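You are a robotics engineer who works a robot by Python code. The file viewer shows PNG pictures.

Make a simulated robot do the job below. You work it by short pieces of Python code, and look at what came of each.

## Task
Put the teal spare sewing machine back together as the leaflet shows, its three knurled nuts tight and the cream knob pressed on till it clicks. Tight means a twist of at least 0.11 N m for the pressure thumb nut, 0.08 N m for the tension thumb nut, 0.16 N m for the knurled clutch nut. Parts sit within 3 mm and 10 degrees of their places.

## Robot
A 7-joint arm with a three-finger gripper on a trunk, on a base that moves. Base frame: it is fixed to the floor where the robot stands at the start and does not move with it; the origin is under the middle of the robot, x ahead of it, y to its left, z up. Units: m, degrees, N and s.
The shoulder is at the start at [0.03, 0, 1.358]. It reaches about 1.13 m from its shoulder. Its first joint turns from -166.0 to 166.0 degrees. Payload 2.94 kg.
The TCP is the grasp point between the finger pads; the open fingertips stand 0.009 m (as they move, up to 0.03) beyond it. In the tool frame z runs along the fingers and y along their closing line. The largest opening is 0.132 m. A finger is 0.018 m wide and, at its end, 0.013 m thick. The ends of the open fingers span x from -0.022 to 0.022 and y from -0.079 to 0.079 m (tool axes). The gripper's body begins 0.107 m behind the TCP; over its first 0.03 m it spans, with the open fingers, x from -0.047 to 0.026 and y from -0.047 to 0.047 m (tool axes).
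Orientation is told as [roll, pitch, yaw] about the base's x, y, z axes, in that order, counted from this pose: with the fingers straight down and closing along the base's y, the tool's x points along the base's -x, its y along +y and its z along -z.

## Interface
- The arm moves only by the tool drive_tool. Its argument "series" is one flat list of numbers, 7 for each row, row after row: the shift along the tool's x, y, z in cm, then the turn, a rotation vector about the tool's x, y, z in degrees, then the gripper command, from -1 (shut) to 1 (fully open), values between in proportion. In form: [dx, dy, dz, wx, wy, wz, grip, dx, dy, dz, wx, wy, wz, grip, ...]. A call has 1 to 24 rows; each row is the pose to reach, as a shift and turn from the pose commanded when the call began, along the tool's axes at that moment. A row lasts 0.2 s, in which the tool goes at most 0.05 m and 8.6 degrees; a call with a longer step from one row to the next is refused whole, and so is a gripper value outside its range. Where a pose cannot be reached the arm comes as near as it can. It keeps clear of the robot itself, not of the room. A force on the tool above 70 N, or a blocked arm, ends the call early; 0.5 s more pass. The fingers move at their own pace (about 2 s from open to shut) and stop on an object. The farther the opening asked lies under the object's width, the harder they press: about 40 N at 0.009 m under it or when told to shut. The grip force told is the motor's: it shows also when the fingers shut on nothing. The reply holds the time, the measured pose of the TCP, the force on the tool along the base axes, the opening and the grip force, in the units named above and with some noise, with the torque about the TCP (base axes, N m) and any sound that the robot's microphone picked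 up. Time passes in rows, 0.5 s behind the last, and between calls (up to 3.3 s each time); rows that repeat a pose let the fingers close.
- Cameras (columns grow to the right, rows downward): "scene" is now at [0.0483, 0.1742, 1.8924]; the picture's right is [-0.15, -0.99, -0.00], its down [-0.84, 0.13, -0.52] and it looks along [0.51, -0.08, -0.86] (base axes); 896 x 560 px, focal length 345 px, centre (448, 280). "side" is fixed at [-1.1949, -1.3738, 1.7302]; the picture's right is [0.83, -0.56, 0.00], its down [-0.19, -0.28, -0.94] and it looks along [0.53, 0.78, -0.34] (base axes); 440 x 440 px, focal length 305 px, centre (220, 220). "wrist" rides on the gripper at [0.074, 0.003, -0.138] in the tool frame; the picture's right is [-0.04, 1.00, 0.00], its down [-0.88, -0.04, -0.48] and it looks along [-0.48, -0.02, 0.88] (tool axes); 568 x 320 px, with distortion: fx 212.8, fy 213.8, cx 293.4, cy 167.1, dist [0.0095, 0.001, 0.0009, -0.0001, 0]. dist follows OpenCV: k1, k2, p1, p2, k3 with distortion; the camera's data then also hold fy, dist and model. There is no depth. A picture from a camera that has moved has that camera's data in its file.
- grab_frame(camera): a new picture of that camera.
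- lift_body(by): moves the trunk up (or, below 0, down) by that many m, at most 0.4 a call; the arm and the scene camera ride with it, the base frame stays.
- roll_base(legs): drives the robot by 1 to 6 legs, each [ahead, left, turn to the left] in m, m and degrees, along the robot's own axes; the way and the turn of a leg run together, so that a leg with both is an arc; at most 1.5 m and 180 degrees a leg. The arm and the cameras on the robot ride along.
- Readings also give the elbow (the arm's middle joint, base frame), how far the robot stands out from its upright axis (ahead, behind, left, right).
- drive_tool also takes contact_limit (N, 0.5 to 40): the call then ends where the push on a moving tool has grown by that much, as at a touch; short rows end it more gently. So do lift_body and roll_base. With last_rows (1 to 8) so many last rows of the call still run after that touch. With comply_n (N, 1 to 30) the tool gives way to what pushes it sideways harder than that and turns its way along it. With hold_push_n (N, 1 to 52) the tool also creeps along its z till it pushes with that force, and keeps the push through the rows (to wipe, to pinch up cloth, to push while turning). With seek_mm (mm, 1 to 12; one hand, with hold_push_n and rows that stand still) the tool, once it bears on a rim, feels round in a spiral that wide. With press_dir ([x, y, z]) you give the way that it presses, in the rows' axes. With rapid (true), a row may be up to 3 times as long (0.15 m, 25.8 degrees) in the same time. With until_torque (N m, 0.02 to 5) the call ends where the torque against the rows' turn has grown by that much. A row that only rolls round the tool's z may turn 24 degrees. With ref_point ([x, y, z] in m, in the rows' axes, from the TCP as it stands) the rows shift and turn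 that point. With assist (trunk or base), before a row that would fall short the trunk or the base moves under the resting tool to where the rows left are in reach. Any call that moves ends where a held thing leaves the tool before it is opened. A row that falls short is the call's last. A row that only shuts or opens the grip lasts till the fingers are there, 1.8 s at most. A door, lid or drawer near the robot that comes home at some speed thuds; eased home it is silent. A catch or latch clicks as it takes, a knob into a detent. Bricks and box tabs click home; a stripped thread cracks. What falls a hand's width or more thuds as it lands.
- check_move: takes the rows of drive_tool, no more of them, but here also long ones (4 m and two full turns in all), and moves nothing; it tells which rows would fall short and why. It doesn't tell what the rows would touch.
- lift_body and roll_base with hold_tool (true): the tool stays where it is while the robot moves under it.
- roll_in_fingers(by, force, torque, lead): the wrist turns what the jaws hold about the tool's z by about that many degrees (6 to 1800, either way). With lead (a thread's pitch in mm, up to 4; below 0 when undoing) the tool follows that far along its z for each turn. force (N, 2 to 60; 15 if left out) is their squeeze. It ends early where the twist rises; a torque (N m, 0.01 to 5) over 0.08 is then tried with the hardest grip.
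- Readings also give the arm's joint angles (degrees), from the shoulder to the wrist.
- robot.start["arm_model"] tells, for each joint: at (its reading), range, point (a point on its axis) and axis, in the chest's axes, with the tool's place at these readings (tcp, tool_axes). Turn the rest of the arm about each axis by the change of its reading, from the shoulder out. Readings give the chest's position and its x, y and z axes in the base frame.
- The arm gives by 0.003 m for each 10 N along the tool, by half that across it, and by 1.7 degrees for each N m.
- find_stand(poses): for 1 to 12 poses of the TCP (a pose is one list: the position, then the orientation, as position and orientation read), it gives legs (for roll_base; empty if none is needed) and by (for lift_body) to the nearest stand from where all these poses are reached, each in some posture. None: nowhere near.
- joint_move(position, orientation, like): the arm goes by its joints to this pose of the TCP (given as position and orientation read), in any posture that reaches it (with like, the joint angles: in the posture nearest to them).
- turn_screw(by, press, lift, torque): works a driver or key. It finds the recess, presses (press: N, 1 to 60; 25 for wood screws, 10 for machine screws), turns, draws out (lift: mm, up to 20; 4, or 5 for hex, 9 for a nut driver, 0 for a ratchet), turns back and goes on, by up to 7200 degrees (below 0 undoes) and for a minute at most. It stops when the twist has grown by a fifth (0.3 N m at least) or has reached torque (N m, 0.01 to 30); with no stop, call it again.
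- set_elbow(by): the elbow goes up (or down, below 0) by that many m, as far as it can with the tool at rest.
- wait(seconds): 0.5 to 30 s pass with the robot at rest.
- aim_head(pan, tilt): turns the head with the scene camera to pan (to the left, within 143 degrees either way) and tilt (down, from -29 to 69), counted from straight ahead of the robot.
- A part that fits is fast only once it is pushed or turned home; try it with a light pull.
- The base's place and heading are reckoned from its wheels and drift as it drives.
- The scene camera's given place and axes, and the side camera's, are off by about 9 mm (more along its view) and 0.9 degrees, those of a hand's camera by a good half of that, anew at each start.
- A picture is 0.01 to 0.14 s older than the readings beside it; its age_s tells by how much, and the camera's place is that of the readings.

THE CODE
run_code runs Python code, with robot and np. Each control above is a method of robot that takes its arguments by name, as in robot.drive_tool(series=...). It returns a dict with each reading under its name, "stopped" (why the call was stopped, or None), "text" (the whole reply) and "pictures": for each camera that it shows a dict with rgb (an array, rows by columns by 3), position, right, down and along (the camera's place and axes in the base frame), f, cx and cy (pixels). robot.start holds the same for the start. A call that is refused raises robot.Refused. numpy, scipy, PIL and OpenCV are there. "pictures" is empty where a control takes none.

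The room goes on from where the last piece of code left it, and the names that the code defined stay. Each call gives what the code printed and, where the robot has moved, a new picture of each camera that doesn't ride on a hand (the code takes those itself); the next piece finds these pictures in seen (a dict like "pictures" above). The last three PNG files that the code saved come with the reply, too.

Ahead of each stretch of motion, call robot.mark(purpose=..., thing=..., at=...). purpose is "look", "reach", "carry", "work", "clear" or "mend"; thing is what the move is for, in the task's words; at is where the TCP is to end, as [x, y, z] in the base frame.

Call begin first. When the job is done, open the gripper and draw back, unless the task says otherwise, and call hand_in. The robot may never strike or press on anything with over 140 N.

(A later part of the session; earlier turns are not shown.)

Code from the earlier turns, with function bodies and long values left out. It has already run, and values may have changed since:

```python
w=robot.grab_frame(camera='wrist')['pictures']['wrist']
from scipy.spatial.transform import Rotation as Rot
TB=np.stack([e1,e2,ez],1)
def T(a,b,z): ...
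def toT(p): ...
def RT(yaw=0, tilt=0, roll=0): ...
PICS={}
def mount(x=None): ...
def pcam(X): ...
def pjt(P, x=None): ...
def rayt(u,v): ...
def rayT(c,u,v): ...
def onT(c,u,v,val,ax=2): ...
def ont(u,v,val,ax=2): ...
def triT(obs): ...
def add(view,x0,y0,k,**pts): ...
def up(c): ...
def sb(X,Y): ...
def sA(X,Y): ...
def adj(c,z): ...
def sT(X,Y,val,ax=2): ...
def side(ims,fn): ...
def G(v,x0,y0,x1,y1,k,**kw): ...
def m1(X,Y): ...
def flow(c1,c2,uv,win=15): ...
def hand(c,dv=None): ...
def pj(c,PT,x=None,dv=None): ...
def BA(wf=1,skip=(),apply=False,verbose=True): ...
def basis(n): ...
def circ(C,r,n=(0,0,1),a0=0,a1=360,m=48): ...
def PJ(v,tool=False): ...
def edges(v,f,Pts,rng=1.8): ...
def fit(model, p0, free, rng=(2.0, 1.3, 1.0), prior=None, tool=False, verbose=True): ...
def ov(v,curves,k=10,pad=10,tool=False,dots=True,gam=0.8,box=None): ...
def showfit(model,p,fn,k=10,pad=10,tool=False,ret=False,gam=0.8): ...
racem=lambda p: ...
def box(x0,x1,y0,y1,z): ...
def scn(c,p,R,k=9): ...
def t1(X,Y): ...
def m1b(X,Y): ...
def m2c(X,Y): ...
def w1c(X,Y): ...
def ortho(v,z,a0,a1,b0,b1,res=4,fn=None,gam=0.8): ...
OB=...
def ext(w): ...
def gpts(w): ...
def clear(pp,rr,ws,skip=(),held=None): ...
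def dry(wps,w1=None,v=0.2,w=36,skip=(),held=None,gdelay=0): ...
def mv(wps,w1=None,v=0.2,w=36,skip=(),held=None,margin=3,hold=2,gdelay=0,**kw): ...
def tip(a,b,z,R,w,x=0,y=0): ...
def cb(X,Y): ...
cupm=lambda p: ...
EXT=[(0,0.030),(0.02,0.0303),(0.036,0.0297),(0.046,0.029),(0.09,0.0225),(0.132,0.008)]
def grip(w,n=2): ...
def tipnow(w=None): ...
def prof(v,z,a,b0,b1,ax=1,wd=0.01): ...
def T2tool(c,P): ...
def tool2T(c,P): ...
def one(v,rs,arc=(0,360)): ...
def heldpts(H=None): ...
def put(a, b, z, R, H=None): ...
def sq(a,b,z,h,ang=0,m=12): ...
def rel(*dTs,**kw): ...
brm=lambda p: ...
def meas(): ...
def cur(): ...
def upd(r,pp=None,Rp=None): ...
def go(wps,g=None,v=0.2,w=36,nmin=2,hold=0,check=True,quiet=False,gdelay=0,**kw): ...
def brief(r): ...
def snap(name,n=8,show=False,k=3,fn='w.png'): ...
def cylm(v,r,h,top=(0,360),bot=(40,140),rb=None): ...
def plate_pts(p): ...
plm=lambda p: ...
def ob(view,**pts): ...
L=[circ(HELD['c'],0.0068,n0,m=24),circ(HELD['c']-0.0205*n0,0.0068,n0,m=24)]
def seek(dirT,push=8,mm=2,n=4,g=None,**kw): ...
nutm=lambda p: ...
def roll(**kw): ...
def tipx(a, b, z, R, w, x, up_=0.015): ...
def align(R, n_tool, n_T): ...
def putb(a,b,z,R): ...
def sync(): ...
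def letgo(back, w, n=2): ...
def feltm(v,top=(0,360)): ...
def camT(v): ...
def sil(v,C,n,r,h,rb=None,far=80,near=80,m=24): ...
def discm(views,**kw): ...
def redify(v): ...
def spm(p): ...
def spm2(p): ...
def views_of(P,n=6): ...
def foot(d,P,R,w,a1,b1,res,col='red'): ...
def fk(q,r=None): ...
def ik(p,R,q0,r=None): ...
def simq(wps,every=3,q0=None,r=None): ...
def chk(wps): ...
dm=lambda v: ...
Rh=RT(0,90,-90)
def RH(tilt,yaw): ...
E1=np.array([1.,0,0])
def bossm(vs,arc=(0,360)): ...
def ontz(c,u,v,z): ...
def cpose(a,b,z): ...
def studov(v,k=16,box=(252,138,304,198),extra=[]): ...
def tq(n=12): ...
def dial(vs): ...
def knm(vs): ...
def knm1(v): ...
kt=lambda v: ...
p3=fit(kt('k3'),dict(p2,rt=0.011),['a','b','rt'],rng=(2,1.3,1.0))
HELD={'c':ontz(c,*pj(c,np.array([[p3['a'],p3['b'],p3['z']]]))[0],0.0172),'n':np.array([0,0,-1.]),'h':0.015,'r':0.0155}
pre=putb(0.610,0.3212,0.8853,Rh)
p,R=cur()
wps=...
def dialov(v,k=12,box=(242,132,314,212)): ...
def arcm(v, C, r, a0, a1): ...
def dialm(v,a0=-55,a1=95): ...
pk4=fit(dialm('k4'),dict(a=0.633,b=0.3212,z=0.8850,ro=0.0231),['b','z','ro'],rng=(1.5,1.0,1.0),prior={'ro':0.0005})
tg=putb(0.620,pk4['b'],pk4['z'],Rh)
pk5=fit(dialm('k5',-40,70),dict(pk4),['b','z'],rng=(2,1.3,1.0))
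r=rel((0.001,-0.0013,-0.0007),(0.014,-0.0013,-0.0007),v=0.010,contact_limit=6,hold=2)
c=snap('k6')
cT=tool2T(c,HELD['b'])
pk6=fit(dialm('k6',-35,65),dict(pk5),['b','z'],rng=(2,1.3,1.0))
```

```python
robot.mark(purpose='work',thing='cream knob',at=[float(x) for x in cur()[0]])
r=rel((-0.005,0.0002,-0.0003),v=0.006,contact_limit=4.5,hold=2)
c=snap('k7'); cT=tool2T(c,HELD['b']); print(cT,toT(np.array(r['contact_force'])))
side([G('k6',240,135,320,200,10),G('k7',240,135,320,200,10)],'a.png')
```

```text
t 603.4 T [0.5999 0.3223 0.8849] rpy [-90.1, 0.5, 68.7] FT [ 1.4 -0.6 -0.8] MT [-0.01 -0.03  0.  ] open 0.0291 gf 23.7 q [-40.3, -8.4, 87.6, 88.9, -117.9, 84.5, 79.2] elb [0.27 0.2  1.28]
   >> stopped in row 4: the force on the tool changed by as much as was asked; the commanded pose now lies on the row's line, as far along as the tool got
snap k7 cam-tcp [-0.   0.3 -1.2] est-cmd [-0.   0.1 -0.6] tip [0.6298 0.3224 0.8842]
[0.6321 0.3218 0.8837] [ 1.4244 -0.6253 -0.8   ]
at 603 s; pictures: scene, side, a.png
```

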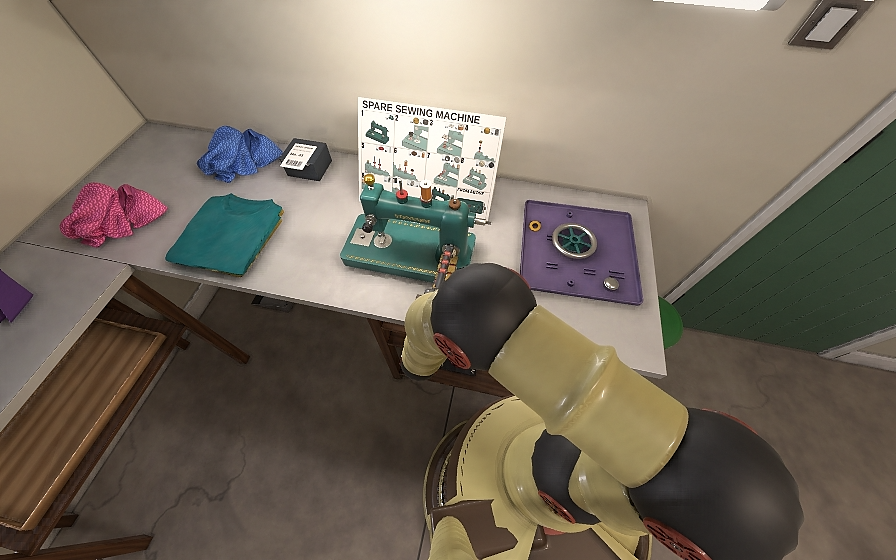

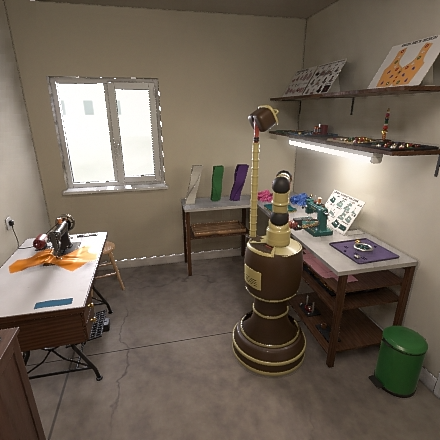

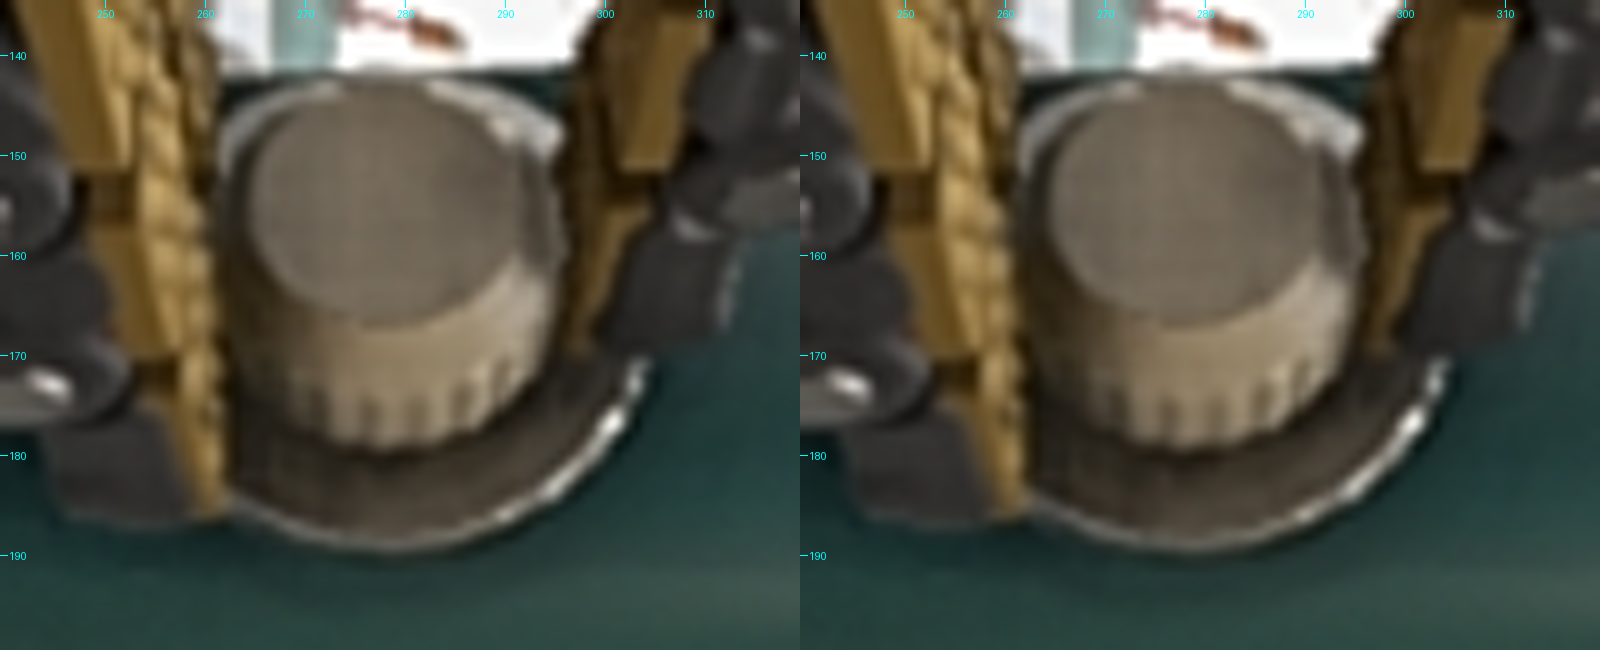

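```python
def torus(v,C,n,Rm,r,sgn=1,a0=0,a1=360,m=72,cam=None):
    n=np.asarray(n,float); n/=np.linalg.norm(n); Q=circ(C,Rm,n,a0,a1,m); rad=(Q-C)/Rm; tg=np.cross(n,rad)
    d=Q-(camT(v) if cam is None else cam); L=np.linalg.norm(d,axis=1)[:,None]; d=d/L
    nn=np.cross(tg,d); nn/=np.linalg.norm(nn,axis=1)[:,None]; nn*=np.sign((nn*rad).sum(1))[:,None]*sgn
    return Q+r*nn
def vis(v,P):
    u=pj(PICS[v],P); ok=(u[:,0]>4)&(u[:,0]<563)&(u[:,1]>4)&(u[:,1]<315)&~((u[:,0]>170)&(u[:,0]<390)&(u[:,1]<190)&(np.abs(u[:,0]-278)<(190-u[:,1])*0.45+42)); return ok
W0=np.array([0.8131,-0.0162,0.803])
vsW=['k1','k2','ts1','so1','so2','d1','tn1','ri1','so4','fe8','pin9']
MASK={}
for v in vsW:
    for s in (1,-1): MASK[v,s]=vis(v,torus(v,W0,[0,0,1],0.055,0.009,s))
def wm(vs):
    def m(p):
        out=[]
        for v in vs:
            for s in (1,-1):
                P=torus(v,np.array([p['a'],p['b'],p['z']]),[p['na'],p['nb'],1],p['Rm'],p['r'],s)
                k=MASK[v,s]; idx=np.flatnonzero(k)
                for seg in np.split(idx,np.flatnonzero(np.diff(idx)>1)+1):
                    if len(seg)>3: out.append((v,P[seg]))
        return out
    return m
pw=fit(wm(vsW),dict(a=0.8131,b=-0.0162,z=0.803,na=0,nb=0,Rm=0.055,r=0.009),['a','b','z','Rm','r','na','nb'],rng=(3,2,1.3,1.0),prior={'na':0.1,'nb':0.1})
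ims=showfit(wm(['k1','ts1','so1']),pw,None,k=4,ret=True,pad=6); print([i.size for i in ims]); side(ims,'a.png')
```

```text
{'a': 0.8132, 'b': -0.015, 'z': 0.8001, 'na': 0.0006, 'nb': -0.0066, 'Rm': 0.0562, 'r': 0.0078} rms px 0.33
[(824, 592), (484, 472), (408, 388)]
at 603 s; pictures: a.png
```

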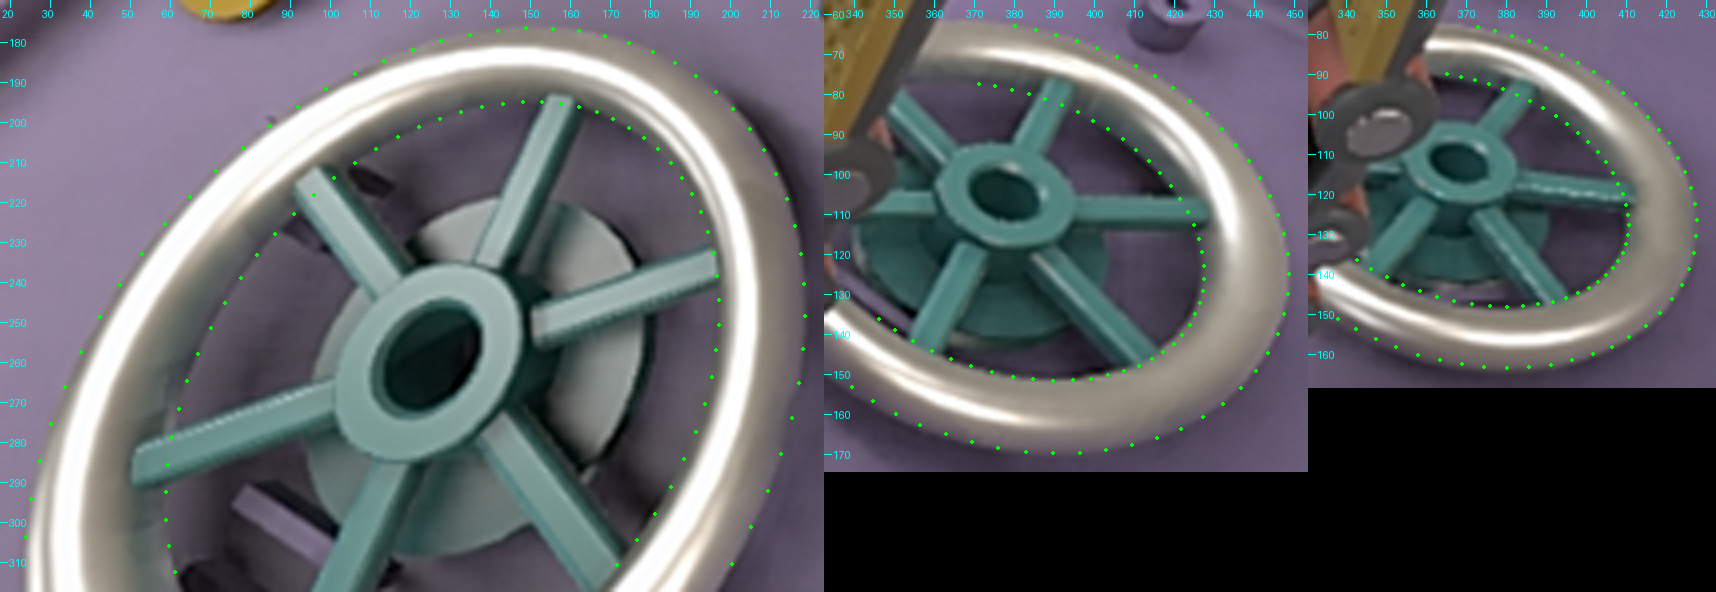

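```python
print([(v,PICS[v]['open']) for v in ['w0','w1','tray1','leafR','leafL','m1','m2']]); print(EXT)
c=PICS['m2']; w=c['open']
L=[]
for s,xs in ((1,(-0.022,-0.004,0.004,0.022)),(-1,(-0.009,0.009))):
    for x in xs: L.append(np.array([[x,s*w/2,z] for z in np.arange(ext(w),ext(w)-0.051,-0.005)]))
Lw=[tool2T(c,l) for l in L]
side([ov('m2',Lw[:4],k=8,pad=14),ov('m2',Lw[4:],k=8,pad=14)],'a.png')
for ro in (0,90,-90):
    print('roll',ro); Q=simq([(T(0.75,0.0,0.93),RT(0,0)),(T(0.6723,0.19,0.97),RT(90,90,ro))],every=100)
def shaftov(v,k=8):
    A=np.array([0.6723,0,0.9699]); E2=np.array([0,1.,0])
    return ov(v,[circ(A+[0,0.2298,0],0.0035,E2,m=10),circ(A+[0,0.243,0],0.0075,E2,m=16),circ(A+[0,0.268,0],0.0075,E2,m=16),circ(A+[0,0.268,0],0.0175,E2,m=24)],k=k,pad=10)
ims=[shaftov(v) for v in ['ri4','k4','m2']]; print([i.size for i in ims]); side(ims,'b.png')
```

```text
Traceback (most recent call last):
  File "code190", line 1, in <module>
    print([(v,PICS[v]['open']) for v in ['w0','w1','tray1','leafR','leafL','m1','m2']]); print(EXT)
              ~~~~~~~^^^^^^^^
KeyError: 'open'
at 603 s; pictures: none, as the robot has not moved
```

```python
print([(v,PICS[v].get('open')) for v in ['w0','w1','tray1','leafR','leafL','m1','m2']]); print(EXT)
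c=PICS['m2']; w=c.get('open',0.132)
L=[]
for s,xs in ((1,(-0.022,-0.004,0.004,0.022)),(-1,(-0.009,0.009))):
    for x in xs: L.append(np.array([[x,s*w/2,z] for z in np.arange(ext(w),ext(w)-0.051,-0.005)]))
Lw=[tool2T(c,l) for l in L]
side([ov('m2',Lw[:4],k=8,pad=14),ov('m2',Lw[4:],k=8,pad=14)],'a.png')
for ro in (0,90,-90):
    print('roll',ro); Q=simq([(T(0.75,0.0,0.93),RT(0,0)),(T(0.6723,0.19,0.97),RT(90,90,ro))],every=100)
E2=np.array([0,1.,0])
def shaftov(v,k=8):
    A=np.array([0.6723,0,0.9699])
    return ov(v,[circ(A+[0,0.2298,0],0.0035,E2,m=10),circ(A+[0,0.243,0],0.0075,E2,m=16),circ(A+[0,0.268,0],0.0075,E2,m=16),circ(A+[0,0.268,0],0.0175,E2,m=24)],k=k,pad=10)
ims=[shaftov(v) for v in ['ri4','k4','m2']]; print([i.size for i in ims]); side(ims,'b.png')
```

```text
[('w0', None), ('w1', None), ('tray1', 0.1318), ('leafR', 0.1318), ('leafL', 0.1318), ('m1', 0.1318), ('m2', 0.1318)]
[(0, 0.03), (0.02, 0.0303), (0.036, 0.0297), (0.046, 0.029), (0.09, 0.0225), (0.132, 0.008)]
roll 0
0 [0.604 0.314 0.885] [ -39.   -9.   87.   89. -118.   83.   80.] elb [0.27 0.21 1.28] wr [0.34 0.32 0.89]
34 [0.672 0.19  0.97 ] [  35.   23.   39.   94.   78.   96. -157.] elb [ 0.47 -0.03  1.33] wr [ 0.67 -0.08  0.97]
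roll 90
0 [0.604 0.313 0.885] [ -39.   -9.   87.   89. -118.   83.   80.] elb [0.27 0.21 1.28] wr [0.34 0.32 0.89]
30 [0.672 0.19  0.97 ] [ 35.  31.  25. 103.  77.  95. -70.] elb [ 0.49 -0.03  1.34] wr [ 0.67 -0.08  0.97]
roll -90
0 [0.603 0.315 0.885] [ -39.   -9.   87.   89. -118.   83.   80.] elb [0.27 0.21 1.28] wr [0.34 0.32 0.89]
42 [0.672 0.19  0.97 ] [  35.   -7.   97.   47.   80.   99. -228.] elb [ 0.37 -0.    1.24] wr [ 0.67 -0.08  0.97]
[(480, 416), (456, 536), (496, 456)]
at 603 s; pictures: a.png, b.png
```

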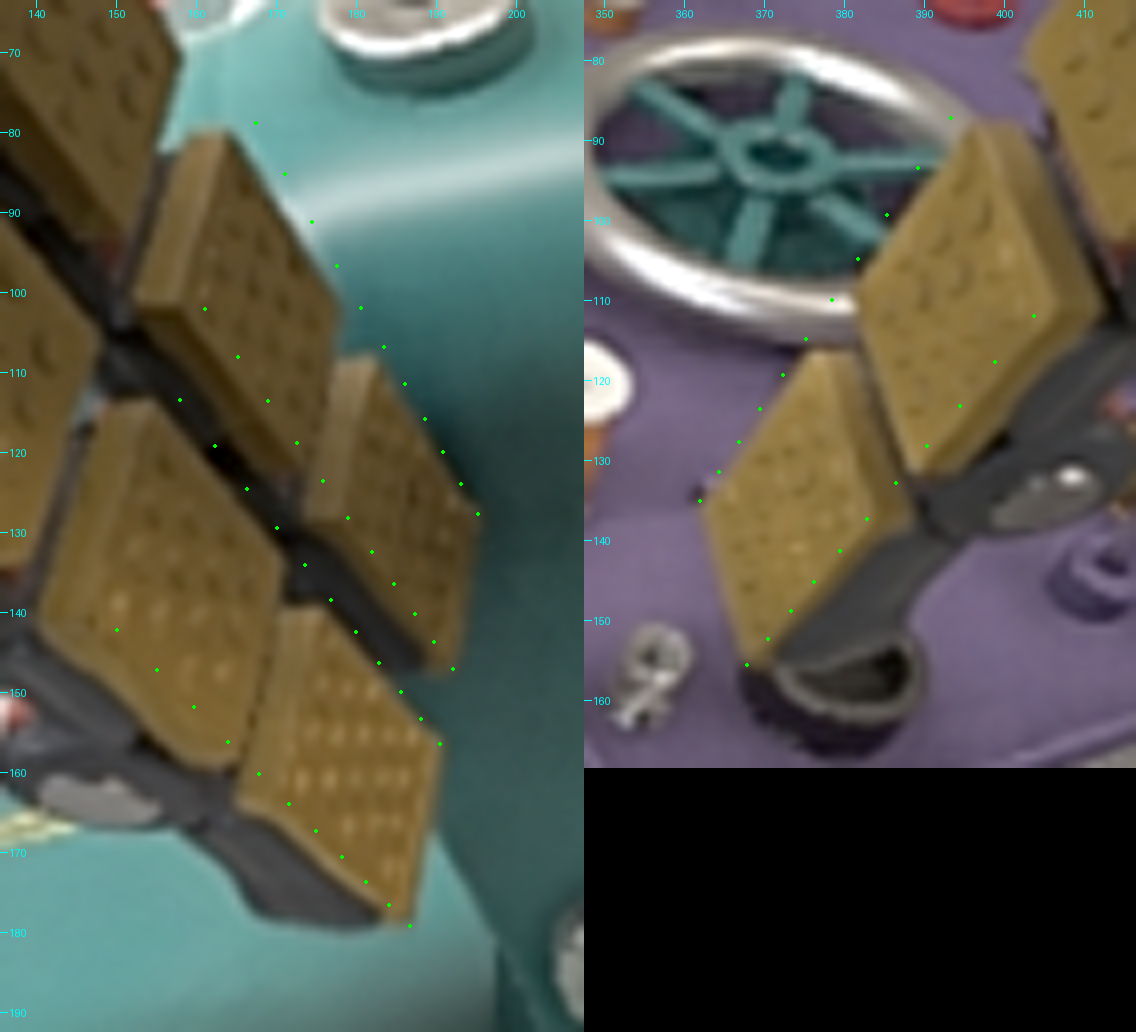

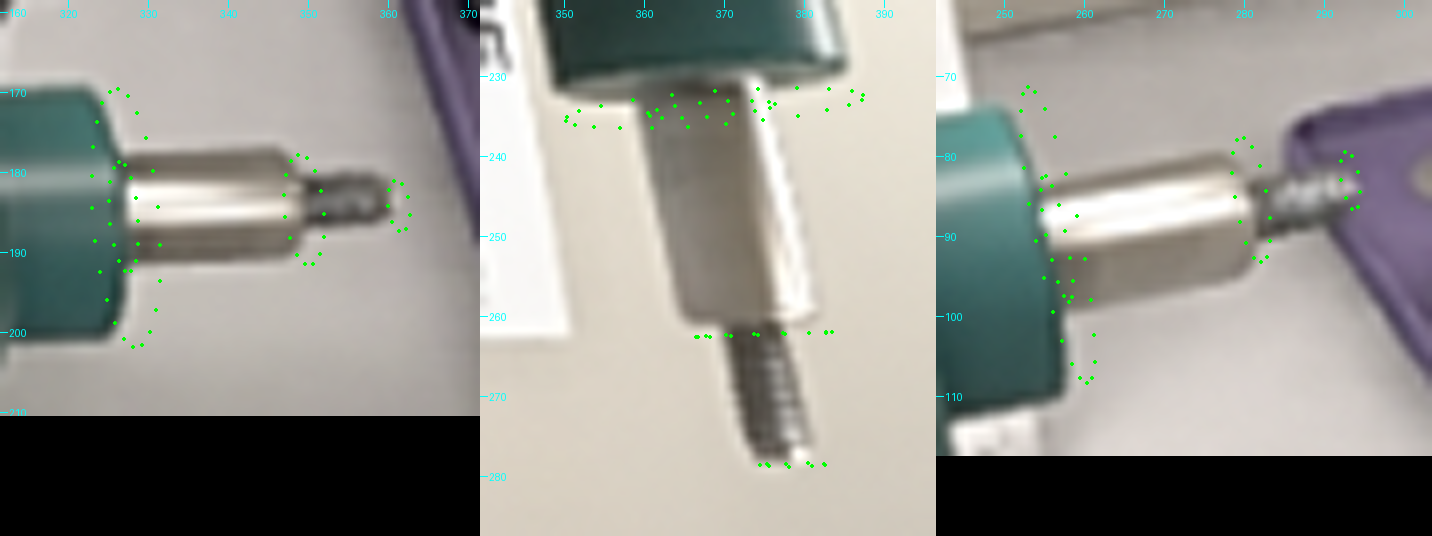

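```python
robot.mark(purpose='clear',thing='cream knob',at=[float(x) for x in cur()[0]])
letgo((0.0003,0,0.0),0.042,n=2)
OB['kknob']=(0.617,0.633,0.306,0.3365,0.869,0.90)
OB['wheel']=(0.749,0.877,-0.079,0.049,0.78,0.808)
OB['shaft']=(0.6645,0.680,0.2305,0.271,0.9615,0.977)
Rd=RT(0,0)
gp=tip(0.8132,-0.015,0.7895,Rd,0.132,x=-0.0005)
hov=gp+T(0,0,0.028)
robot.mark(purpose='reach',thing='handwheel',at=[float(x) for x in gp])
p,R=cur()
wps=[(p+T(-0.018,0,0),R),(p+T(-0.038,-0.012,0.006),RH(86,88)),(T(0.56,0.24,0.925),RH(60,72)),(T(0.62,0.12,0.94),RH(26,42)),(T(0.765,0.005,0.895),RH(4,8)),(hov,Rd)]
r=mv(wps,w1=0.132,v=0.2,w=36,margin=2,hold=3,gdelay=9)
c=snap('h1',show=True)
```

```text
t 604.9 T [0.5998 0.3224 0.8853] rpy [-90.1, 0.6, 68.7] FT [-0.1 -0.3 -0.1] MT [-0.04  0.02  0.01] open 0.042 gf 0.1 q [-40.3, -8.5, 87.5, 89.0, -117.9, 84.5, 79.1] elb [0.27 0.2  1.28]
clearance mm {'kknob': 4.6, 'wheel': 9.7, 'pillar': 14.6, 'dial': 14.6, 'kshaft': 17.0, 'bed': 22.2}
t 610.7 T [ 0.8134 -0.0152  0.8261] rpy [-0.1, 0.1, -21.3] FT [0.4 0.1 0.1] MT [ 0.02 -0.    0.01] open 0.1321 gf 0.0 q [26.0, 43.3, -5.8, 100.0, -0.1, 42.3, -4.6] elb [0.5  0.01 1.37]
snap h1 cam-tcp [ 0.9  0.8 -0.7] est-cmd [ 0.8  0.3 -0.1] tip [ 0.8138 -0.0148  0.8177]
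at 611 s; pictures: scene, side, w.png
```

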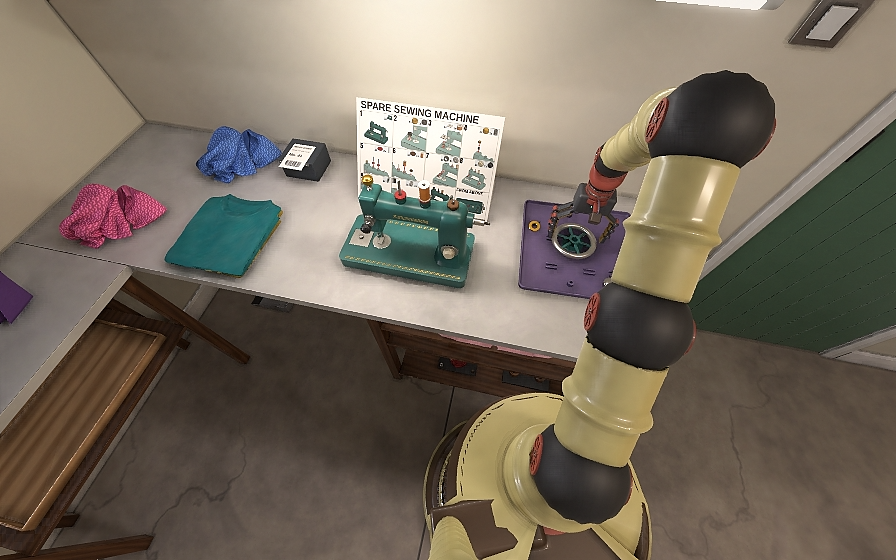

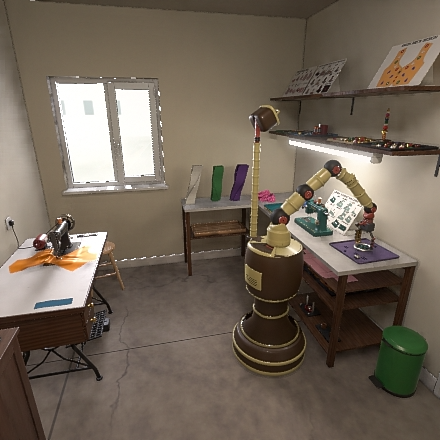

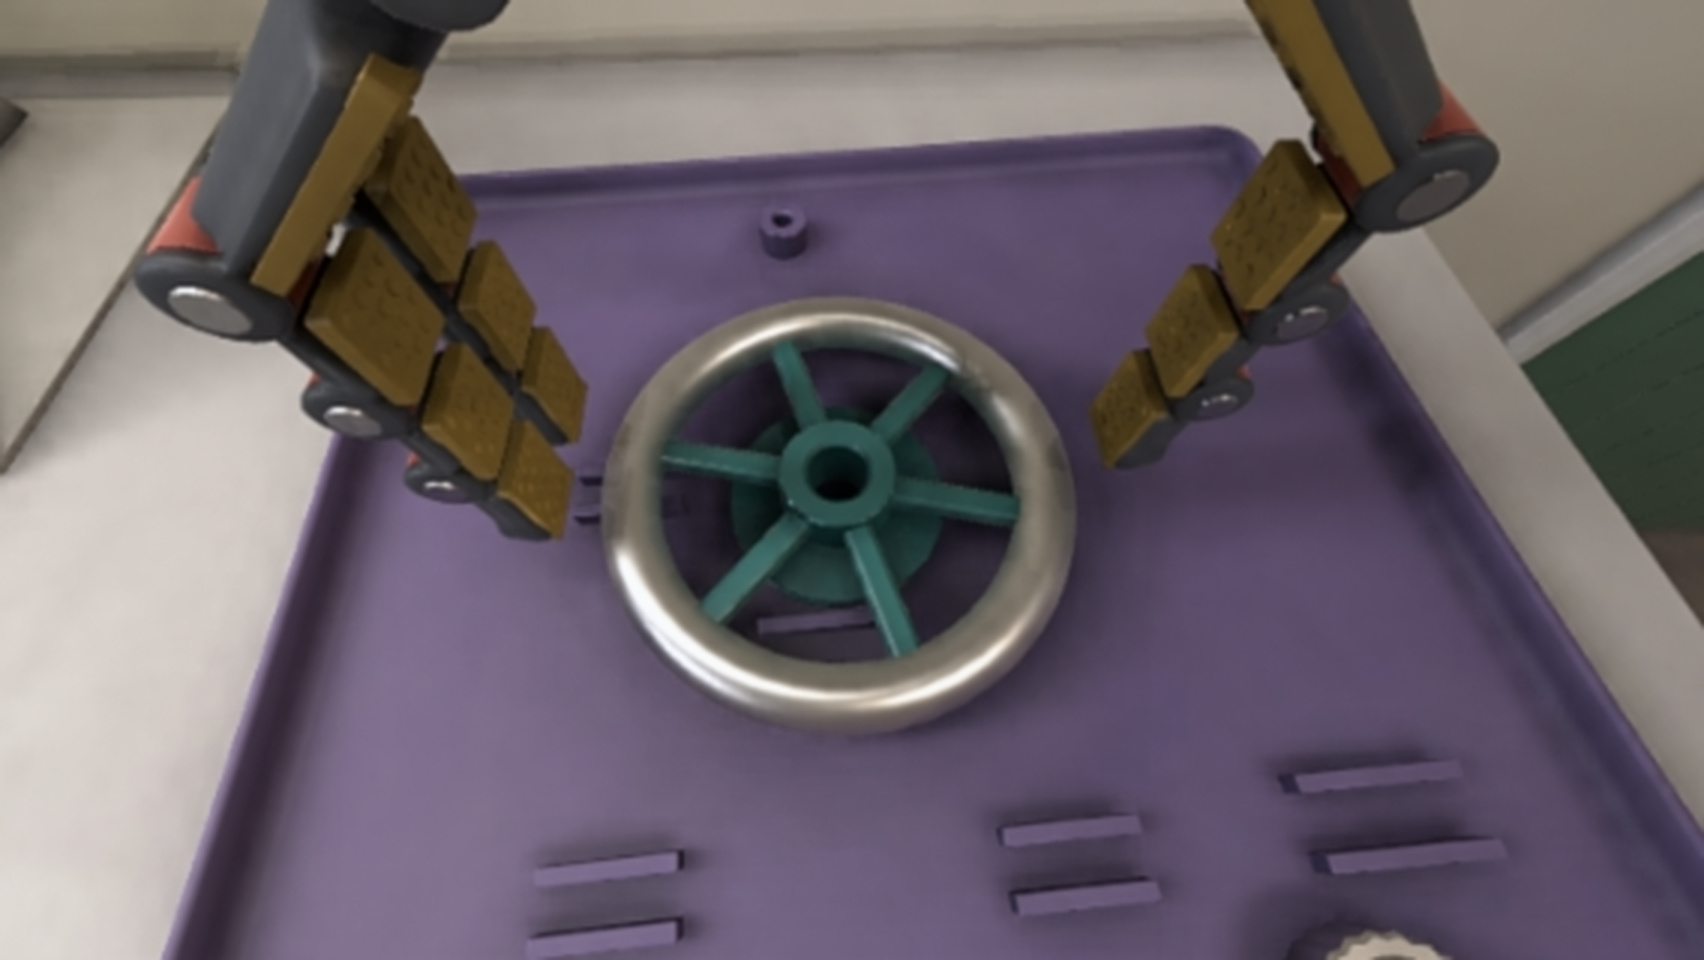

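```python
def wm1(v,outer=(0,360),inner=(0,360)):
    def m(p):
        C=np.array([p['a'],p['b'],p['z']]); n=[p['na'],p['nb'],1]
        return [(v,torus(v,C,n,p['Rm'],p['r'],1,*outer)),(v,torus(v,C,n,p['Rm'],p['r'],-1,*inner))]
    return m
p1=fit(wm1('h1'),dict(pw,na=0,nb=0),['a','b','Rm','r'],rng=(2.5,1.5,1.0))
print('outer dia',2*(p1['Rm']+p1['r']),T2tool(c,[p1['a'],p1['b'],p1['z']]))
hb=lambda v:(lambda p:[(v,circ([p['a'],p['b'],p['z']],p['ro'])),(v,circ([p['a'],p['b'],p['z']],p['ri']))])
ph=fit(lambda p:hb('h1')(p)+hb('k1')(p)+hb('ts1')(p)+hb('d1')(p)[1:],dict(a=0.8132,b=-0.015,z=0.8055,ro=0.0155,ri=0.008),['a','b','z','ro','ri'],rng=(2,1.3,1.0))
ph1=fit(hb('h1'),dict(ph),['a','b','ro','ri'],rng=(2,1.3,1.0))
ov('h1',[P for _,P in wm1('h1')(p1)]+[P for _,P in hb('h1')(ph1)]+[circ([p1['a'],p1['b'],0.7835],0.031)],k=7,pad=10).save('a.png')
```

```text
{'a': 0.8125, 'b': -0.015, 'z': 0.8001, 'na': 0.0, 'nb': 0.0, 'Rm': 0.0564, 'r': 0.0079} rms px 0.19
outer dia 0.12865707425445655 [ 0.0012 -0.0002  0.0257]
{'a': 0.8127, 'b': -0.0145, 'z': 0.8056, 'ro': 0.0155, 'ri': 0.0083} rms px 0.41
{'a': 0.8125, 'b': -0.015, 'z': 0.8056, 'ro': 0.0158, 'ri': 0.0084} rms px 0.35
at 611 s; pictures: a.png
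```

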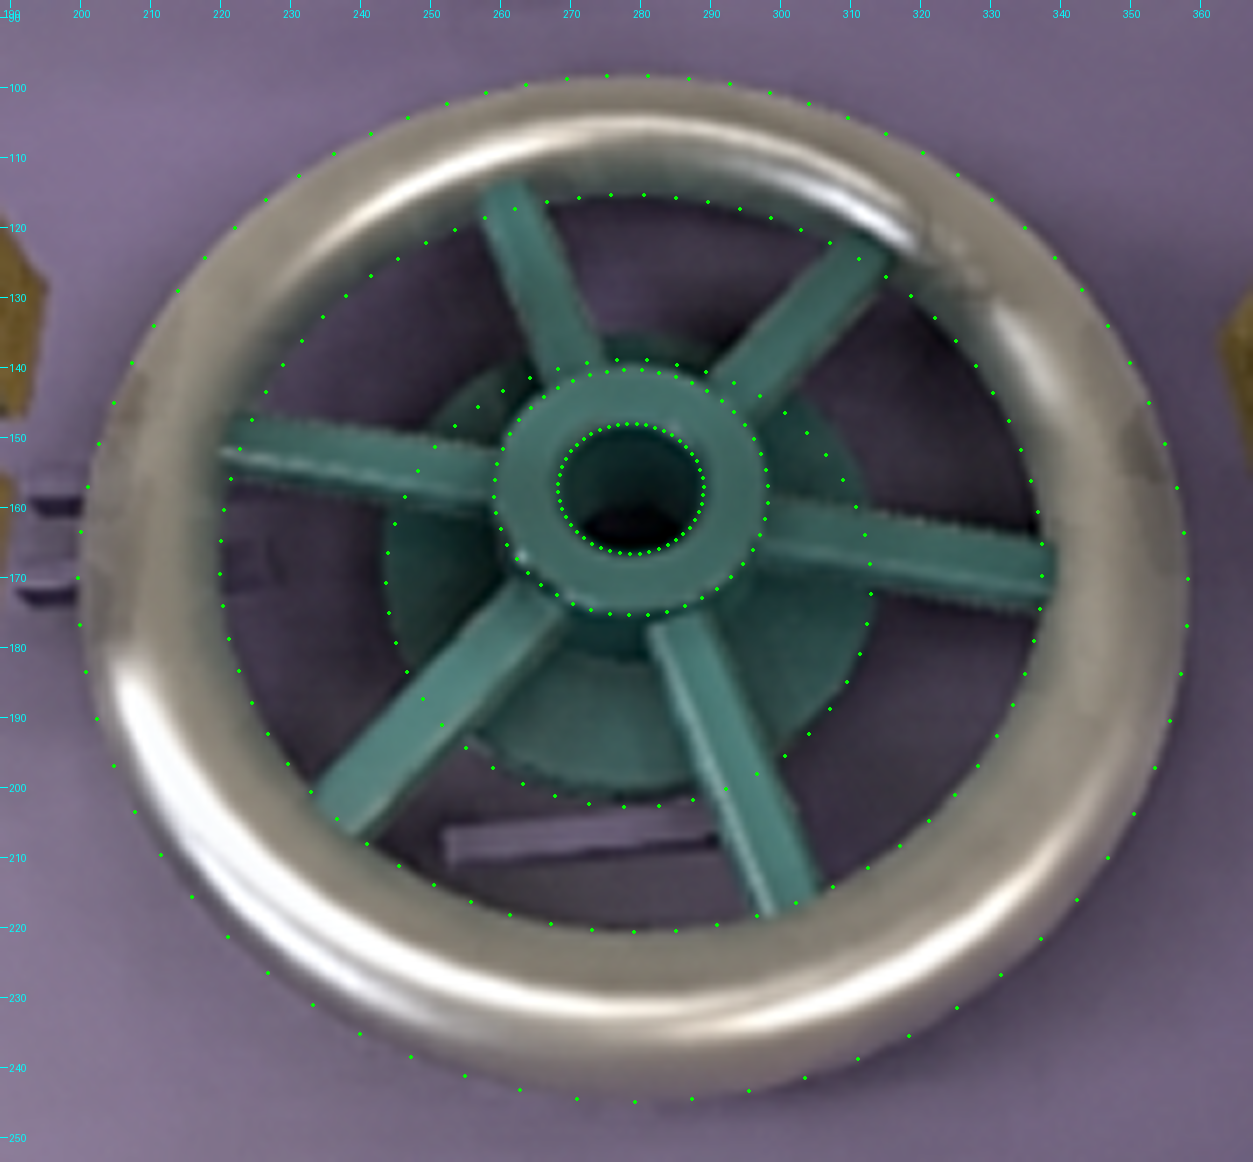

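```python
gp=tip(p1['a'],p1['b'],0.7912,Rd,0.132,x=-0.0005,y=0.0002)
r=go([(gp+T(0,0,0.018),Rd),(gp,Rd)],v=0.015,hold=2,check=False,contact_limit=4)
c=snap('h2',show=True)
p2=fit(wm1('h2'),dict(p1),['a','b'],rng=(2.5,1.5,1.0)); print(T2tool(c,[p2['a'],p2['b'],p2['z']]))
```

```text
t 613.2 T [ 0.813  -0.0159  0.7989] rpy [-0.1, 0.1, -21.3] FT [0.2 0.1 0.2] MT [0.04 0.01 0.01] open 0.1321 gf 0.0 q [26.2, 44.9, -4.5, 99.8, -0.1, 39.7, -4.8] elb [0.51 0.01 1.36]
snap h2 cam-tcp [-1.   0.1  1.1] est-cmd [ 0.  -0.3  0.4] tip [ 0.8125 -0.0158  0.7914]
{'a': 0.8129, 'b': -0.0146, 'z': 0.8001, 'na': 0.0, 'nb': 0.0, 'Rm': 0.0564, 'r': 0.0079} rms px 0.29
[-0.0003  0.0013 -0.0006]
at 613 s; pictures: scene, side, w.png
```

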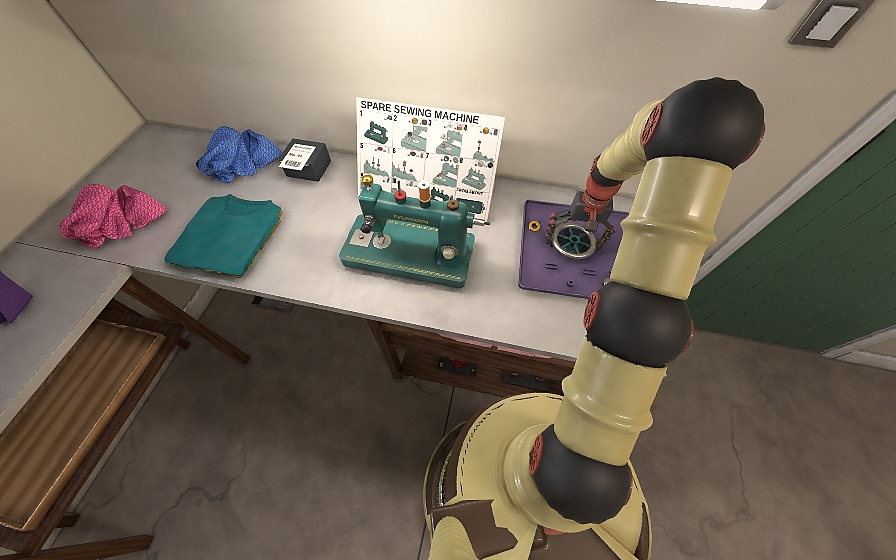

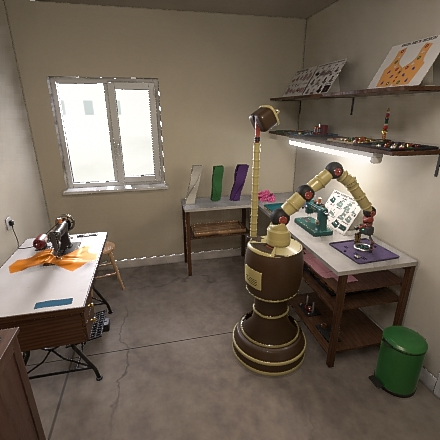

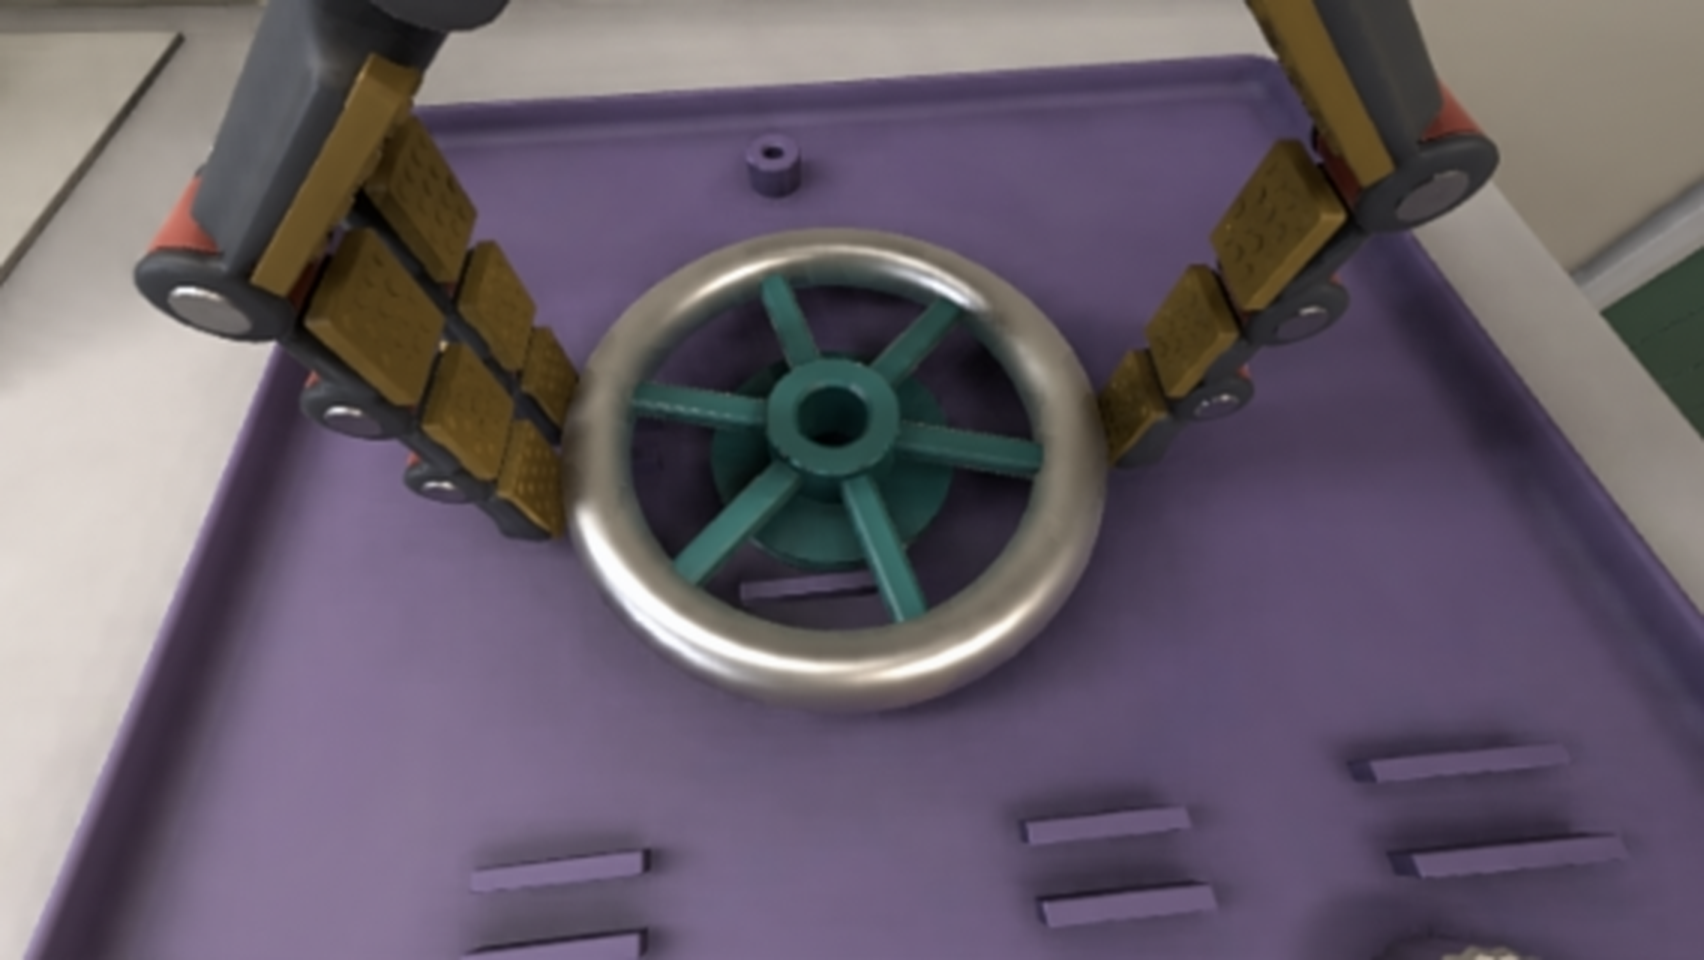

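```python
r=grip(0.116,n=3)
c=snap('h3')
p3=fit(wm1('h3'),dict(p2),['a','b','z','na','nb'],rng=(2.5,1.5,1.0),prior={'na':0.2,'nb':0.2}); print(T2tool(c,[p3['a'],p3['b'],p3['z']]))
if r['grasp_force']>20 and r['opening']>0.12:
    Rw=RT(90,90,90)
    robot.mark(purpose='carry',thing='handwheel',at=[float(x) for x in T(0.6723,0.2535,0.969)])
    r=rel((0,0,0.03),v=0.06,hold=3)
    c=snap('h4',show=True)
    p4=fit(wm1('h4'),dict(p3,z=p3['z']+0.03),['a','b','z','na','nb'],rng=(3,2,1.3,1.0),prior={'na':0.2,'nb':0.2}); print(T2tool(c,[p4['a'],p4['b'],p4['z']]))
```

```text
t 614.6 T [ 0.8134 -0.0158  0.8016] rpy [0.2, 0.1, -21.4] FT [-0.6  1.9  2. ] MT [ 0.15 -0.08  0.08] open 0.129 gf 40.0 q [26.4, 44.9, -4.6, 99.7, 0.5, 39.9, -5.4] elb [0.51 0.01 1.36]
snap h3 cam-tcp [0.  0.2 0.8] est-cmd [0.9 0.1 2.6] tip [ 0.8134 -0.0157  0.793 ]
{'a': 0.8136, 'b': -0.0155, 'z': 0.8006, 'na': -0.0008, 'nb': 0.0033, 'Rm': 0.0564, 'r': 0.0079} rms px 0.19
[-0.0002  0.0003  0.0014]
t 616.1 T [ 0.8116 -0.0152  0.8298] rpy [-0.1, 0.2, -21.3] FT [-0.2  0.  -4.8] MT [-0.03 -0.   -0.01] open 0.129 gf 39.7 q [26.2, 42.5, -5.2, 100.0, 0.0, 42.6, -4.8] elb [0.5  0.01 1.38]
snap h4 cam-tcp [-0.8  0.2 -0.7] est-cmd [-1.3  0.4 -1.5] tip [ 0.8111 -0.0151  0.8204]
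{'a': 0.8137, 'b': -0.0164, 'z': 0.8309, 'na': -0.0292, 'nb': -0.0004, 'Rm': 0.0564, 'r': 0.0079} rms px 0.24
[-0.0025 -0.0013 -0.0015]
at 616 s; pictures: scene, side, w.png
```

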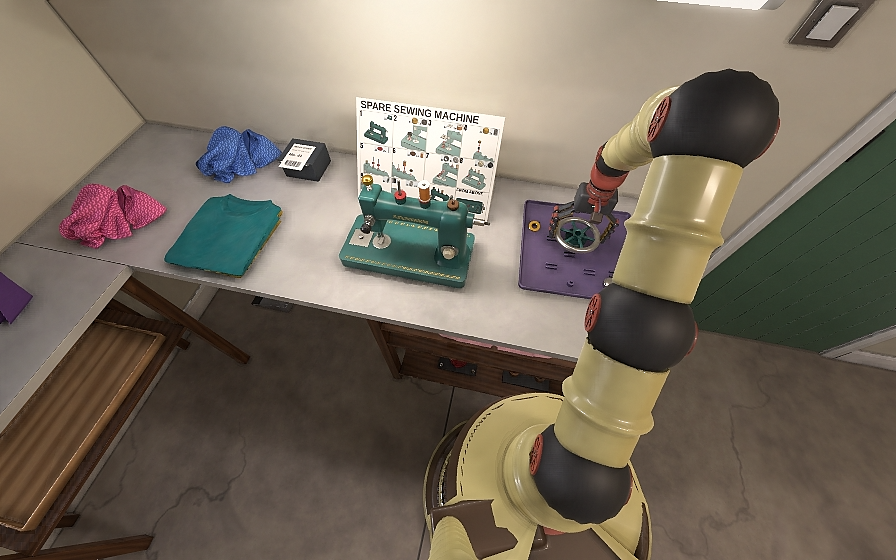

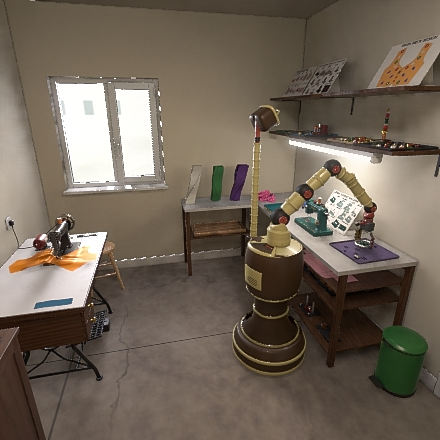

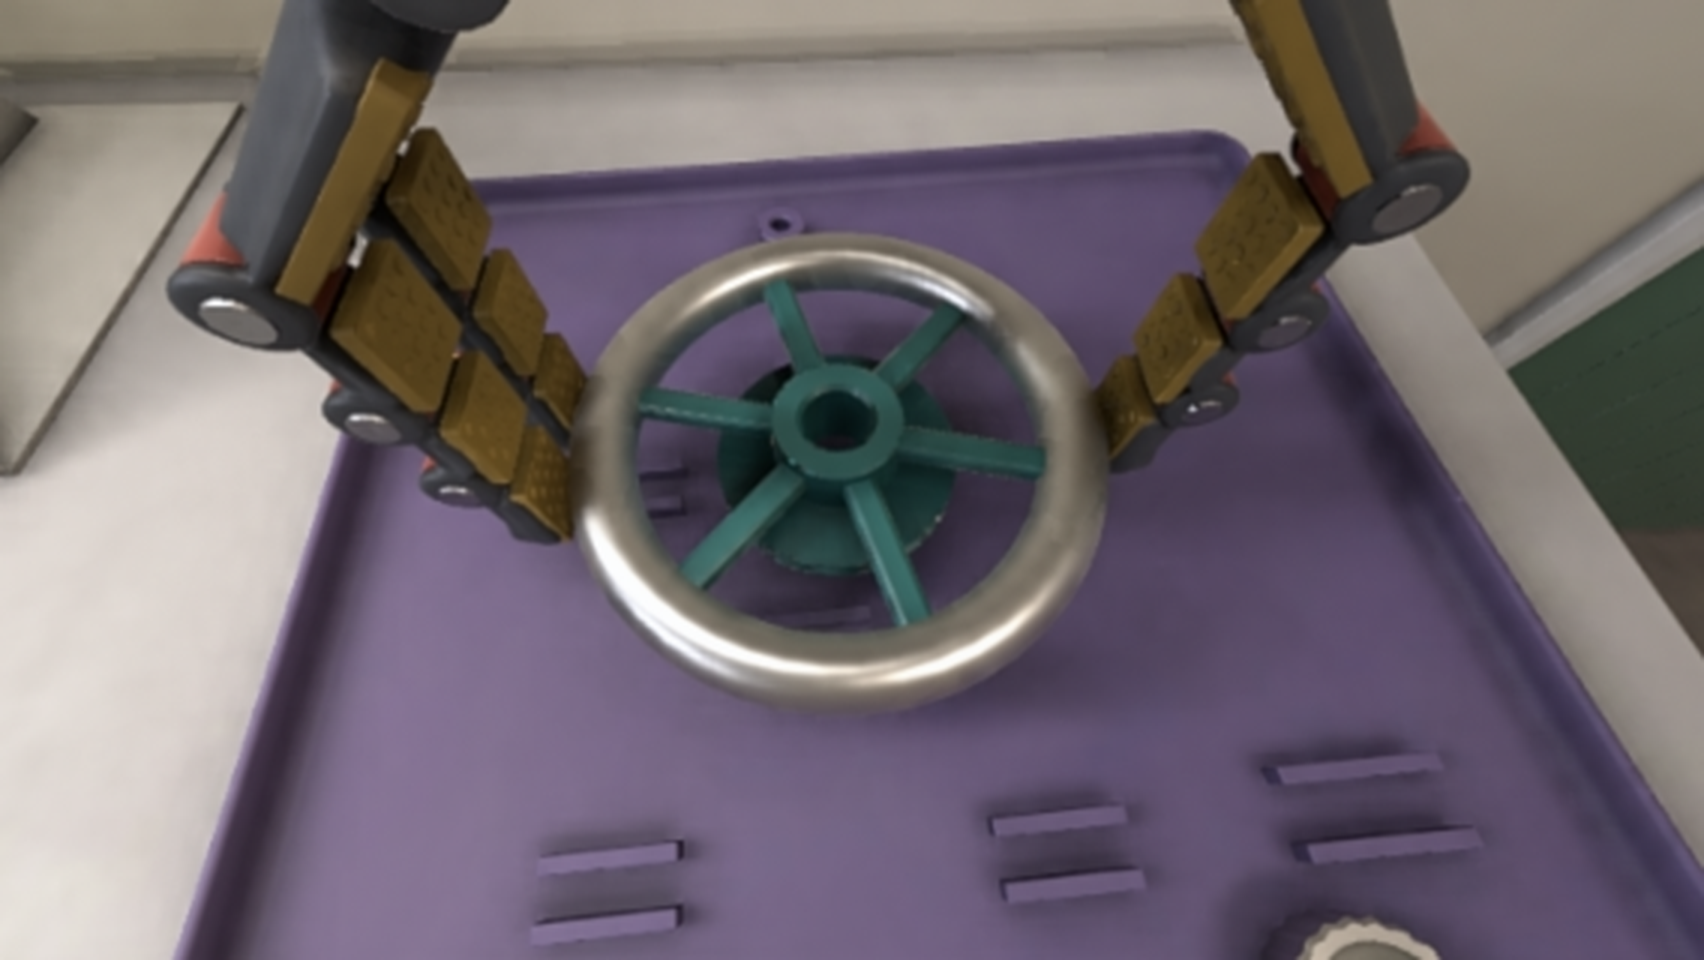

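```python
def wfit(v,Ct,nt,show=True,**kw):
    c=PICS[v]; p_,R_=hand(c)
    def m(p):
        C=tool2T(c,[p['x'],p['y'],p['z']]); n=(R_@np.array([p['nx'],p['ny'],-1.]))@TB; n/=np.linalg.norm(n)
        # arcs away from the fingers
        out=[]
        for s in (1,-1):
            P=torus(v,C,n,0.0564,0.0079,s,m=90); out.append((v,P))
        out+=[(v,circ(C+n*0.0055,0.0158,n)),(v,circ(C+n*0.0055,0.0084,n))]
        return out
    p=fit(m,dict(x=Ct[0],y=Ct[1],z=Ct[2],nx=nt[0],ny=nt[1]),['x','y','z','nx','ny'],rng=(2.5,1.5,1.0,1.0),prior={'nx':0.2,'ny':0.2},**kw)
    if show: ov(v,[P for _,P in m(p)],k=6,pad=10).save('a.png')
    n=np.array([p['nx'],p['ny'],-1.]); return np.array([p['x'],p['y'],p['z']]),n/np.linalg.norm(n)
wfit('h3',[-0.0002,0.0003,0.0014],[0,0],False)
Cw,nw=wfit('h4',[-0.0002,-0.0005,0.0014],[0,0])
del OB['wheel']
def wpts(C,n): return np.vstack([circ(C+n*t,r,n,m=40) for t,r in ((0.008,0.056),(0,0.0643),(-0.008,0.056),(-0.017,0.031),(-0.017,0.015))])
HELD={'c':Cw+nw*0.0055,'n':nw,'h':0.0225,'r':0.031}; HELD['b']=HELD['c']-nw*0.0225
pre=putb(0.6723,0.215,0.969,Rw)
def RW(t): return TB@Rot.from_euler('x',t,degrees=True).as_matrix()@TB.T@RT(0,0)
print(np.abs(RW(90)-Rw).max())
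wps=[(T(0.795,-0.005,0.885),RW(10)),(T(0.73,0.06,0.945),RW(45)),(pre+T(0.004,-0.045,0),RW(85)),(pre,Rw)]
Q=simq(wps); print(dry(wps,held=wpts(Cw,nw)))
```

```text
{'x': -0.0002, 'y': 0.0003, 'z': 0.0012, 'nx': -0.0004, 'ny': 0.0073} rms px 0.28
{'x': -0.0002, 'y': 0.0002, 'z': 0.0013, 'nx': 0.002, 'ny': 0.0055} rms px 0.3
2.220446049250313e-16
0 [ 0.809 -0.014  0.841] [ 27.  42.  -5. 100.   3.  44.  -7.] elb [0.5  0.01 1.38] wr [ 0.81 -0.02  1.11]
3 [0.775 0.012 0.912] [ 33.  36.  -7. 104.  26.  54. -29.] elb [ 0.45 -0.02  1.42] wr [ 0.77 -0.08  1.16]
6 [0.734 0.055 0.943] [ 38.  34.  -5. 109.  46.  65. -45.] elb [ 0.44 -0.04  1.42] wr [ 0.73 -0.13  1.14]
9 [0.699 0.097 0.961] [ 41.  36.  -2. 113.  60.  78. -59.] elb [ 0.46 -0.06  1.4 ] wr [ 0.7  -0.14  1.08]
12 [0.675 0.155 0.969] [ 38.  41.   3. 116.  73.  92. -70.] elb [ 0.5  -0.06  1.36] wr [ 0.68 -0.11  0.99]
14 [0.672 0.197 0.969] [ 34.  42.   4. 117.  78.  94. -73.] elb [ 0.51 -0.03  1.35] wr [ 0.67 -0.07  0.97]
{'shaft': 15.9}
at 616 s; pictures: a.png
```

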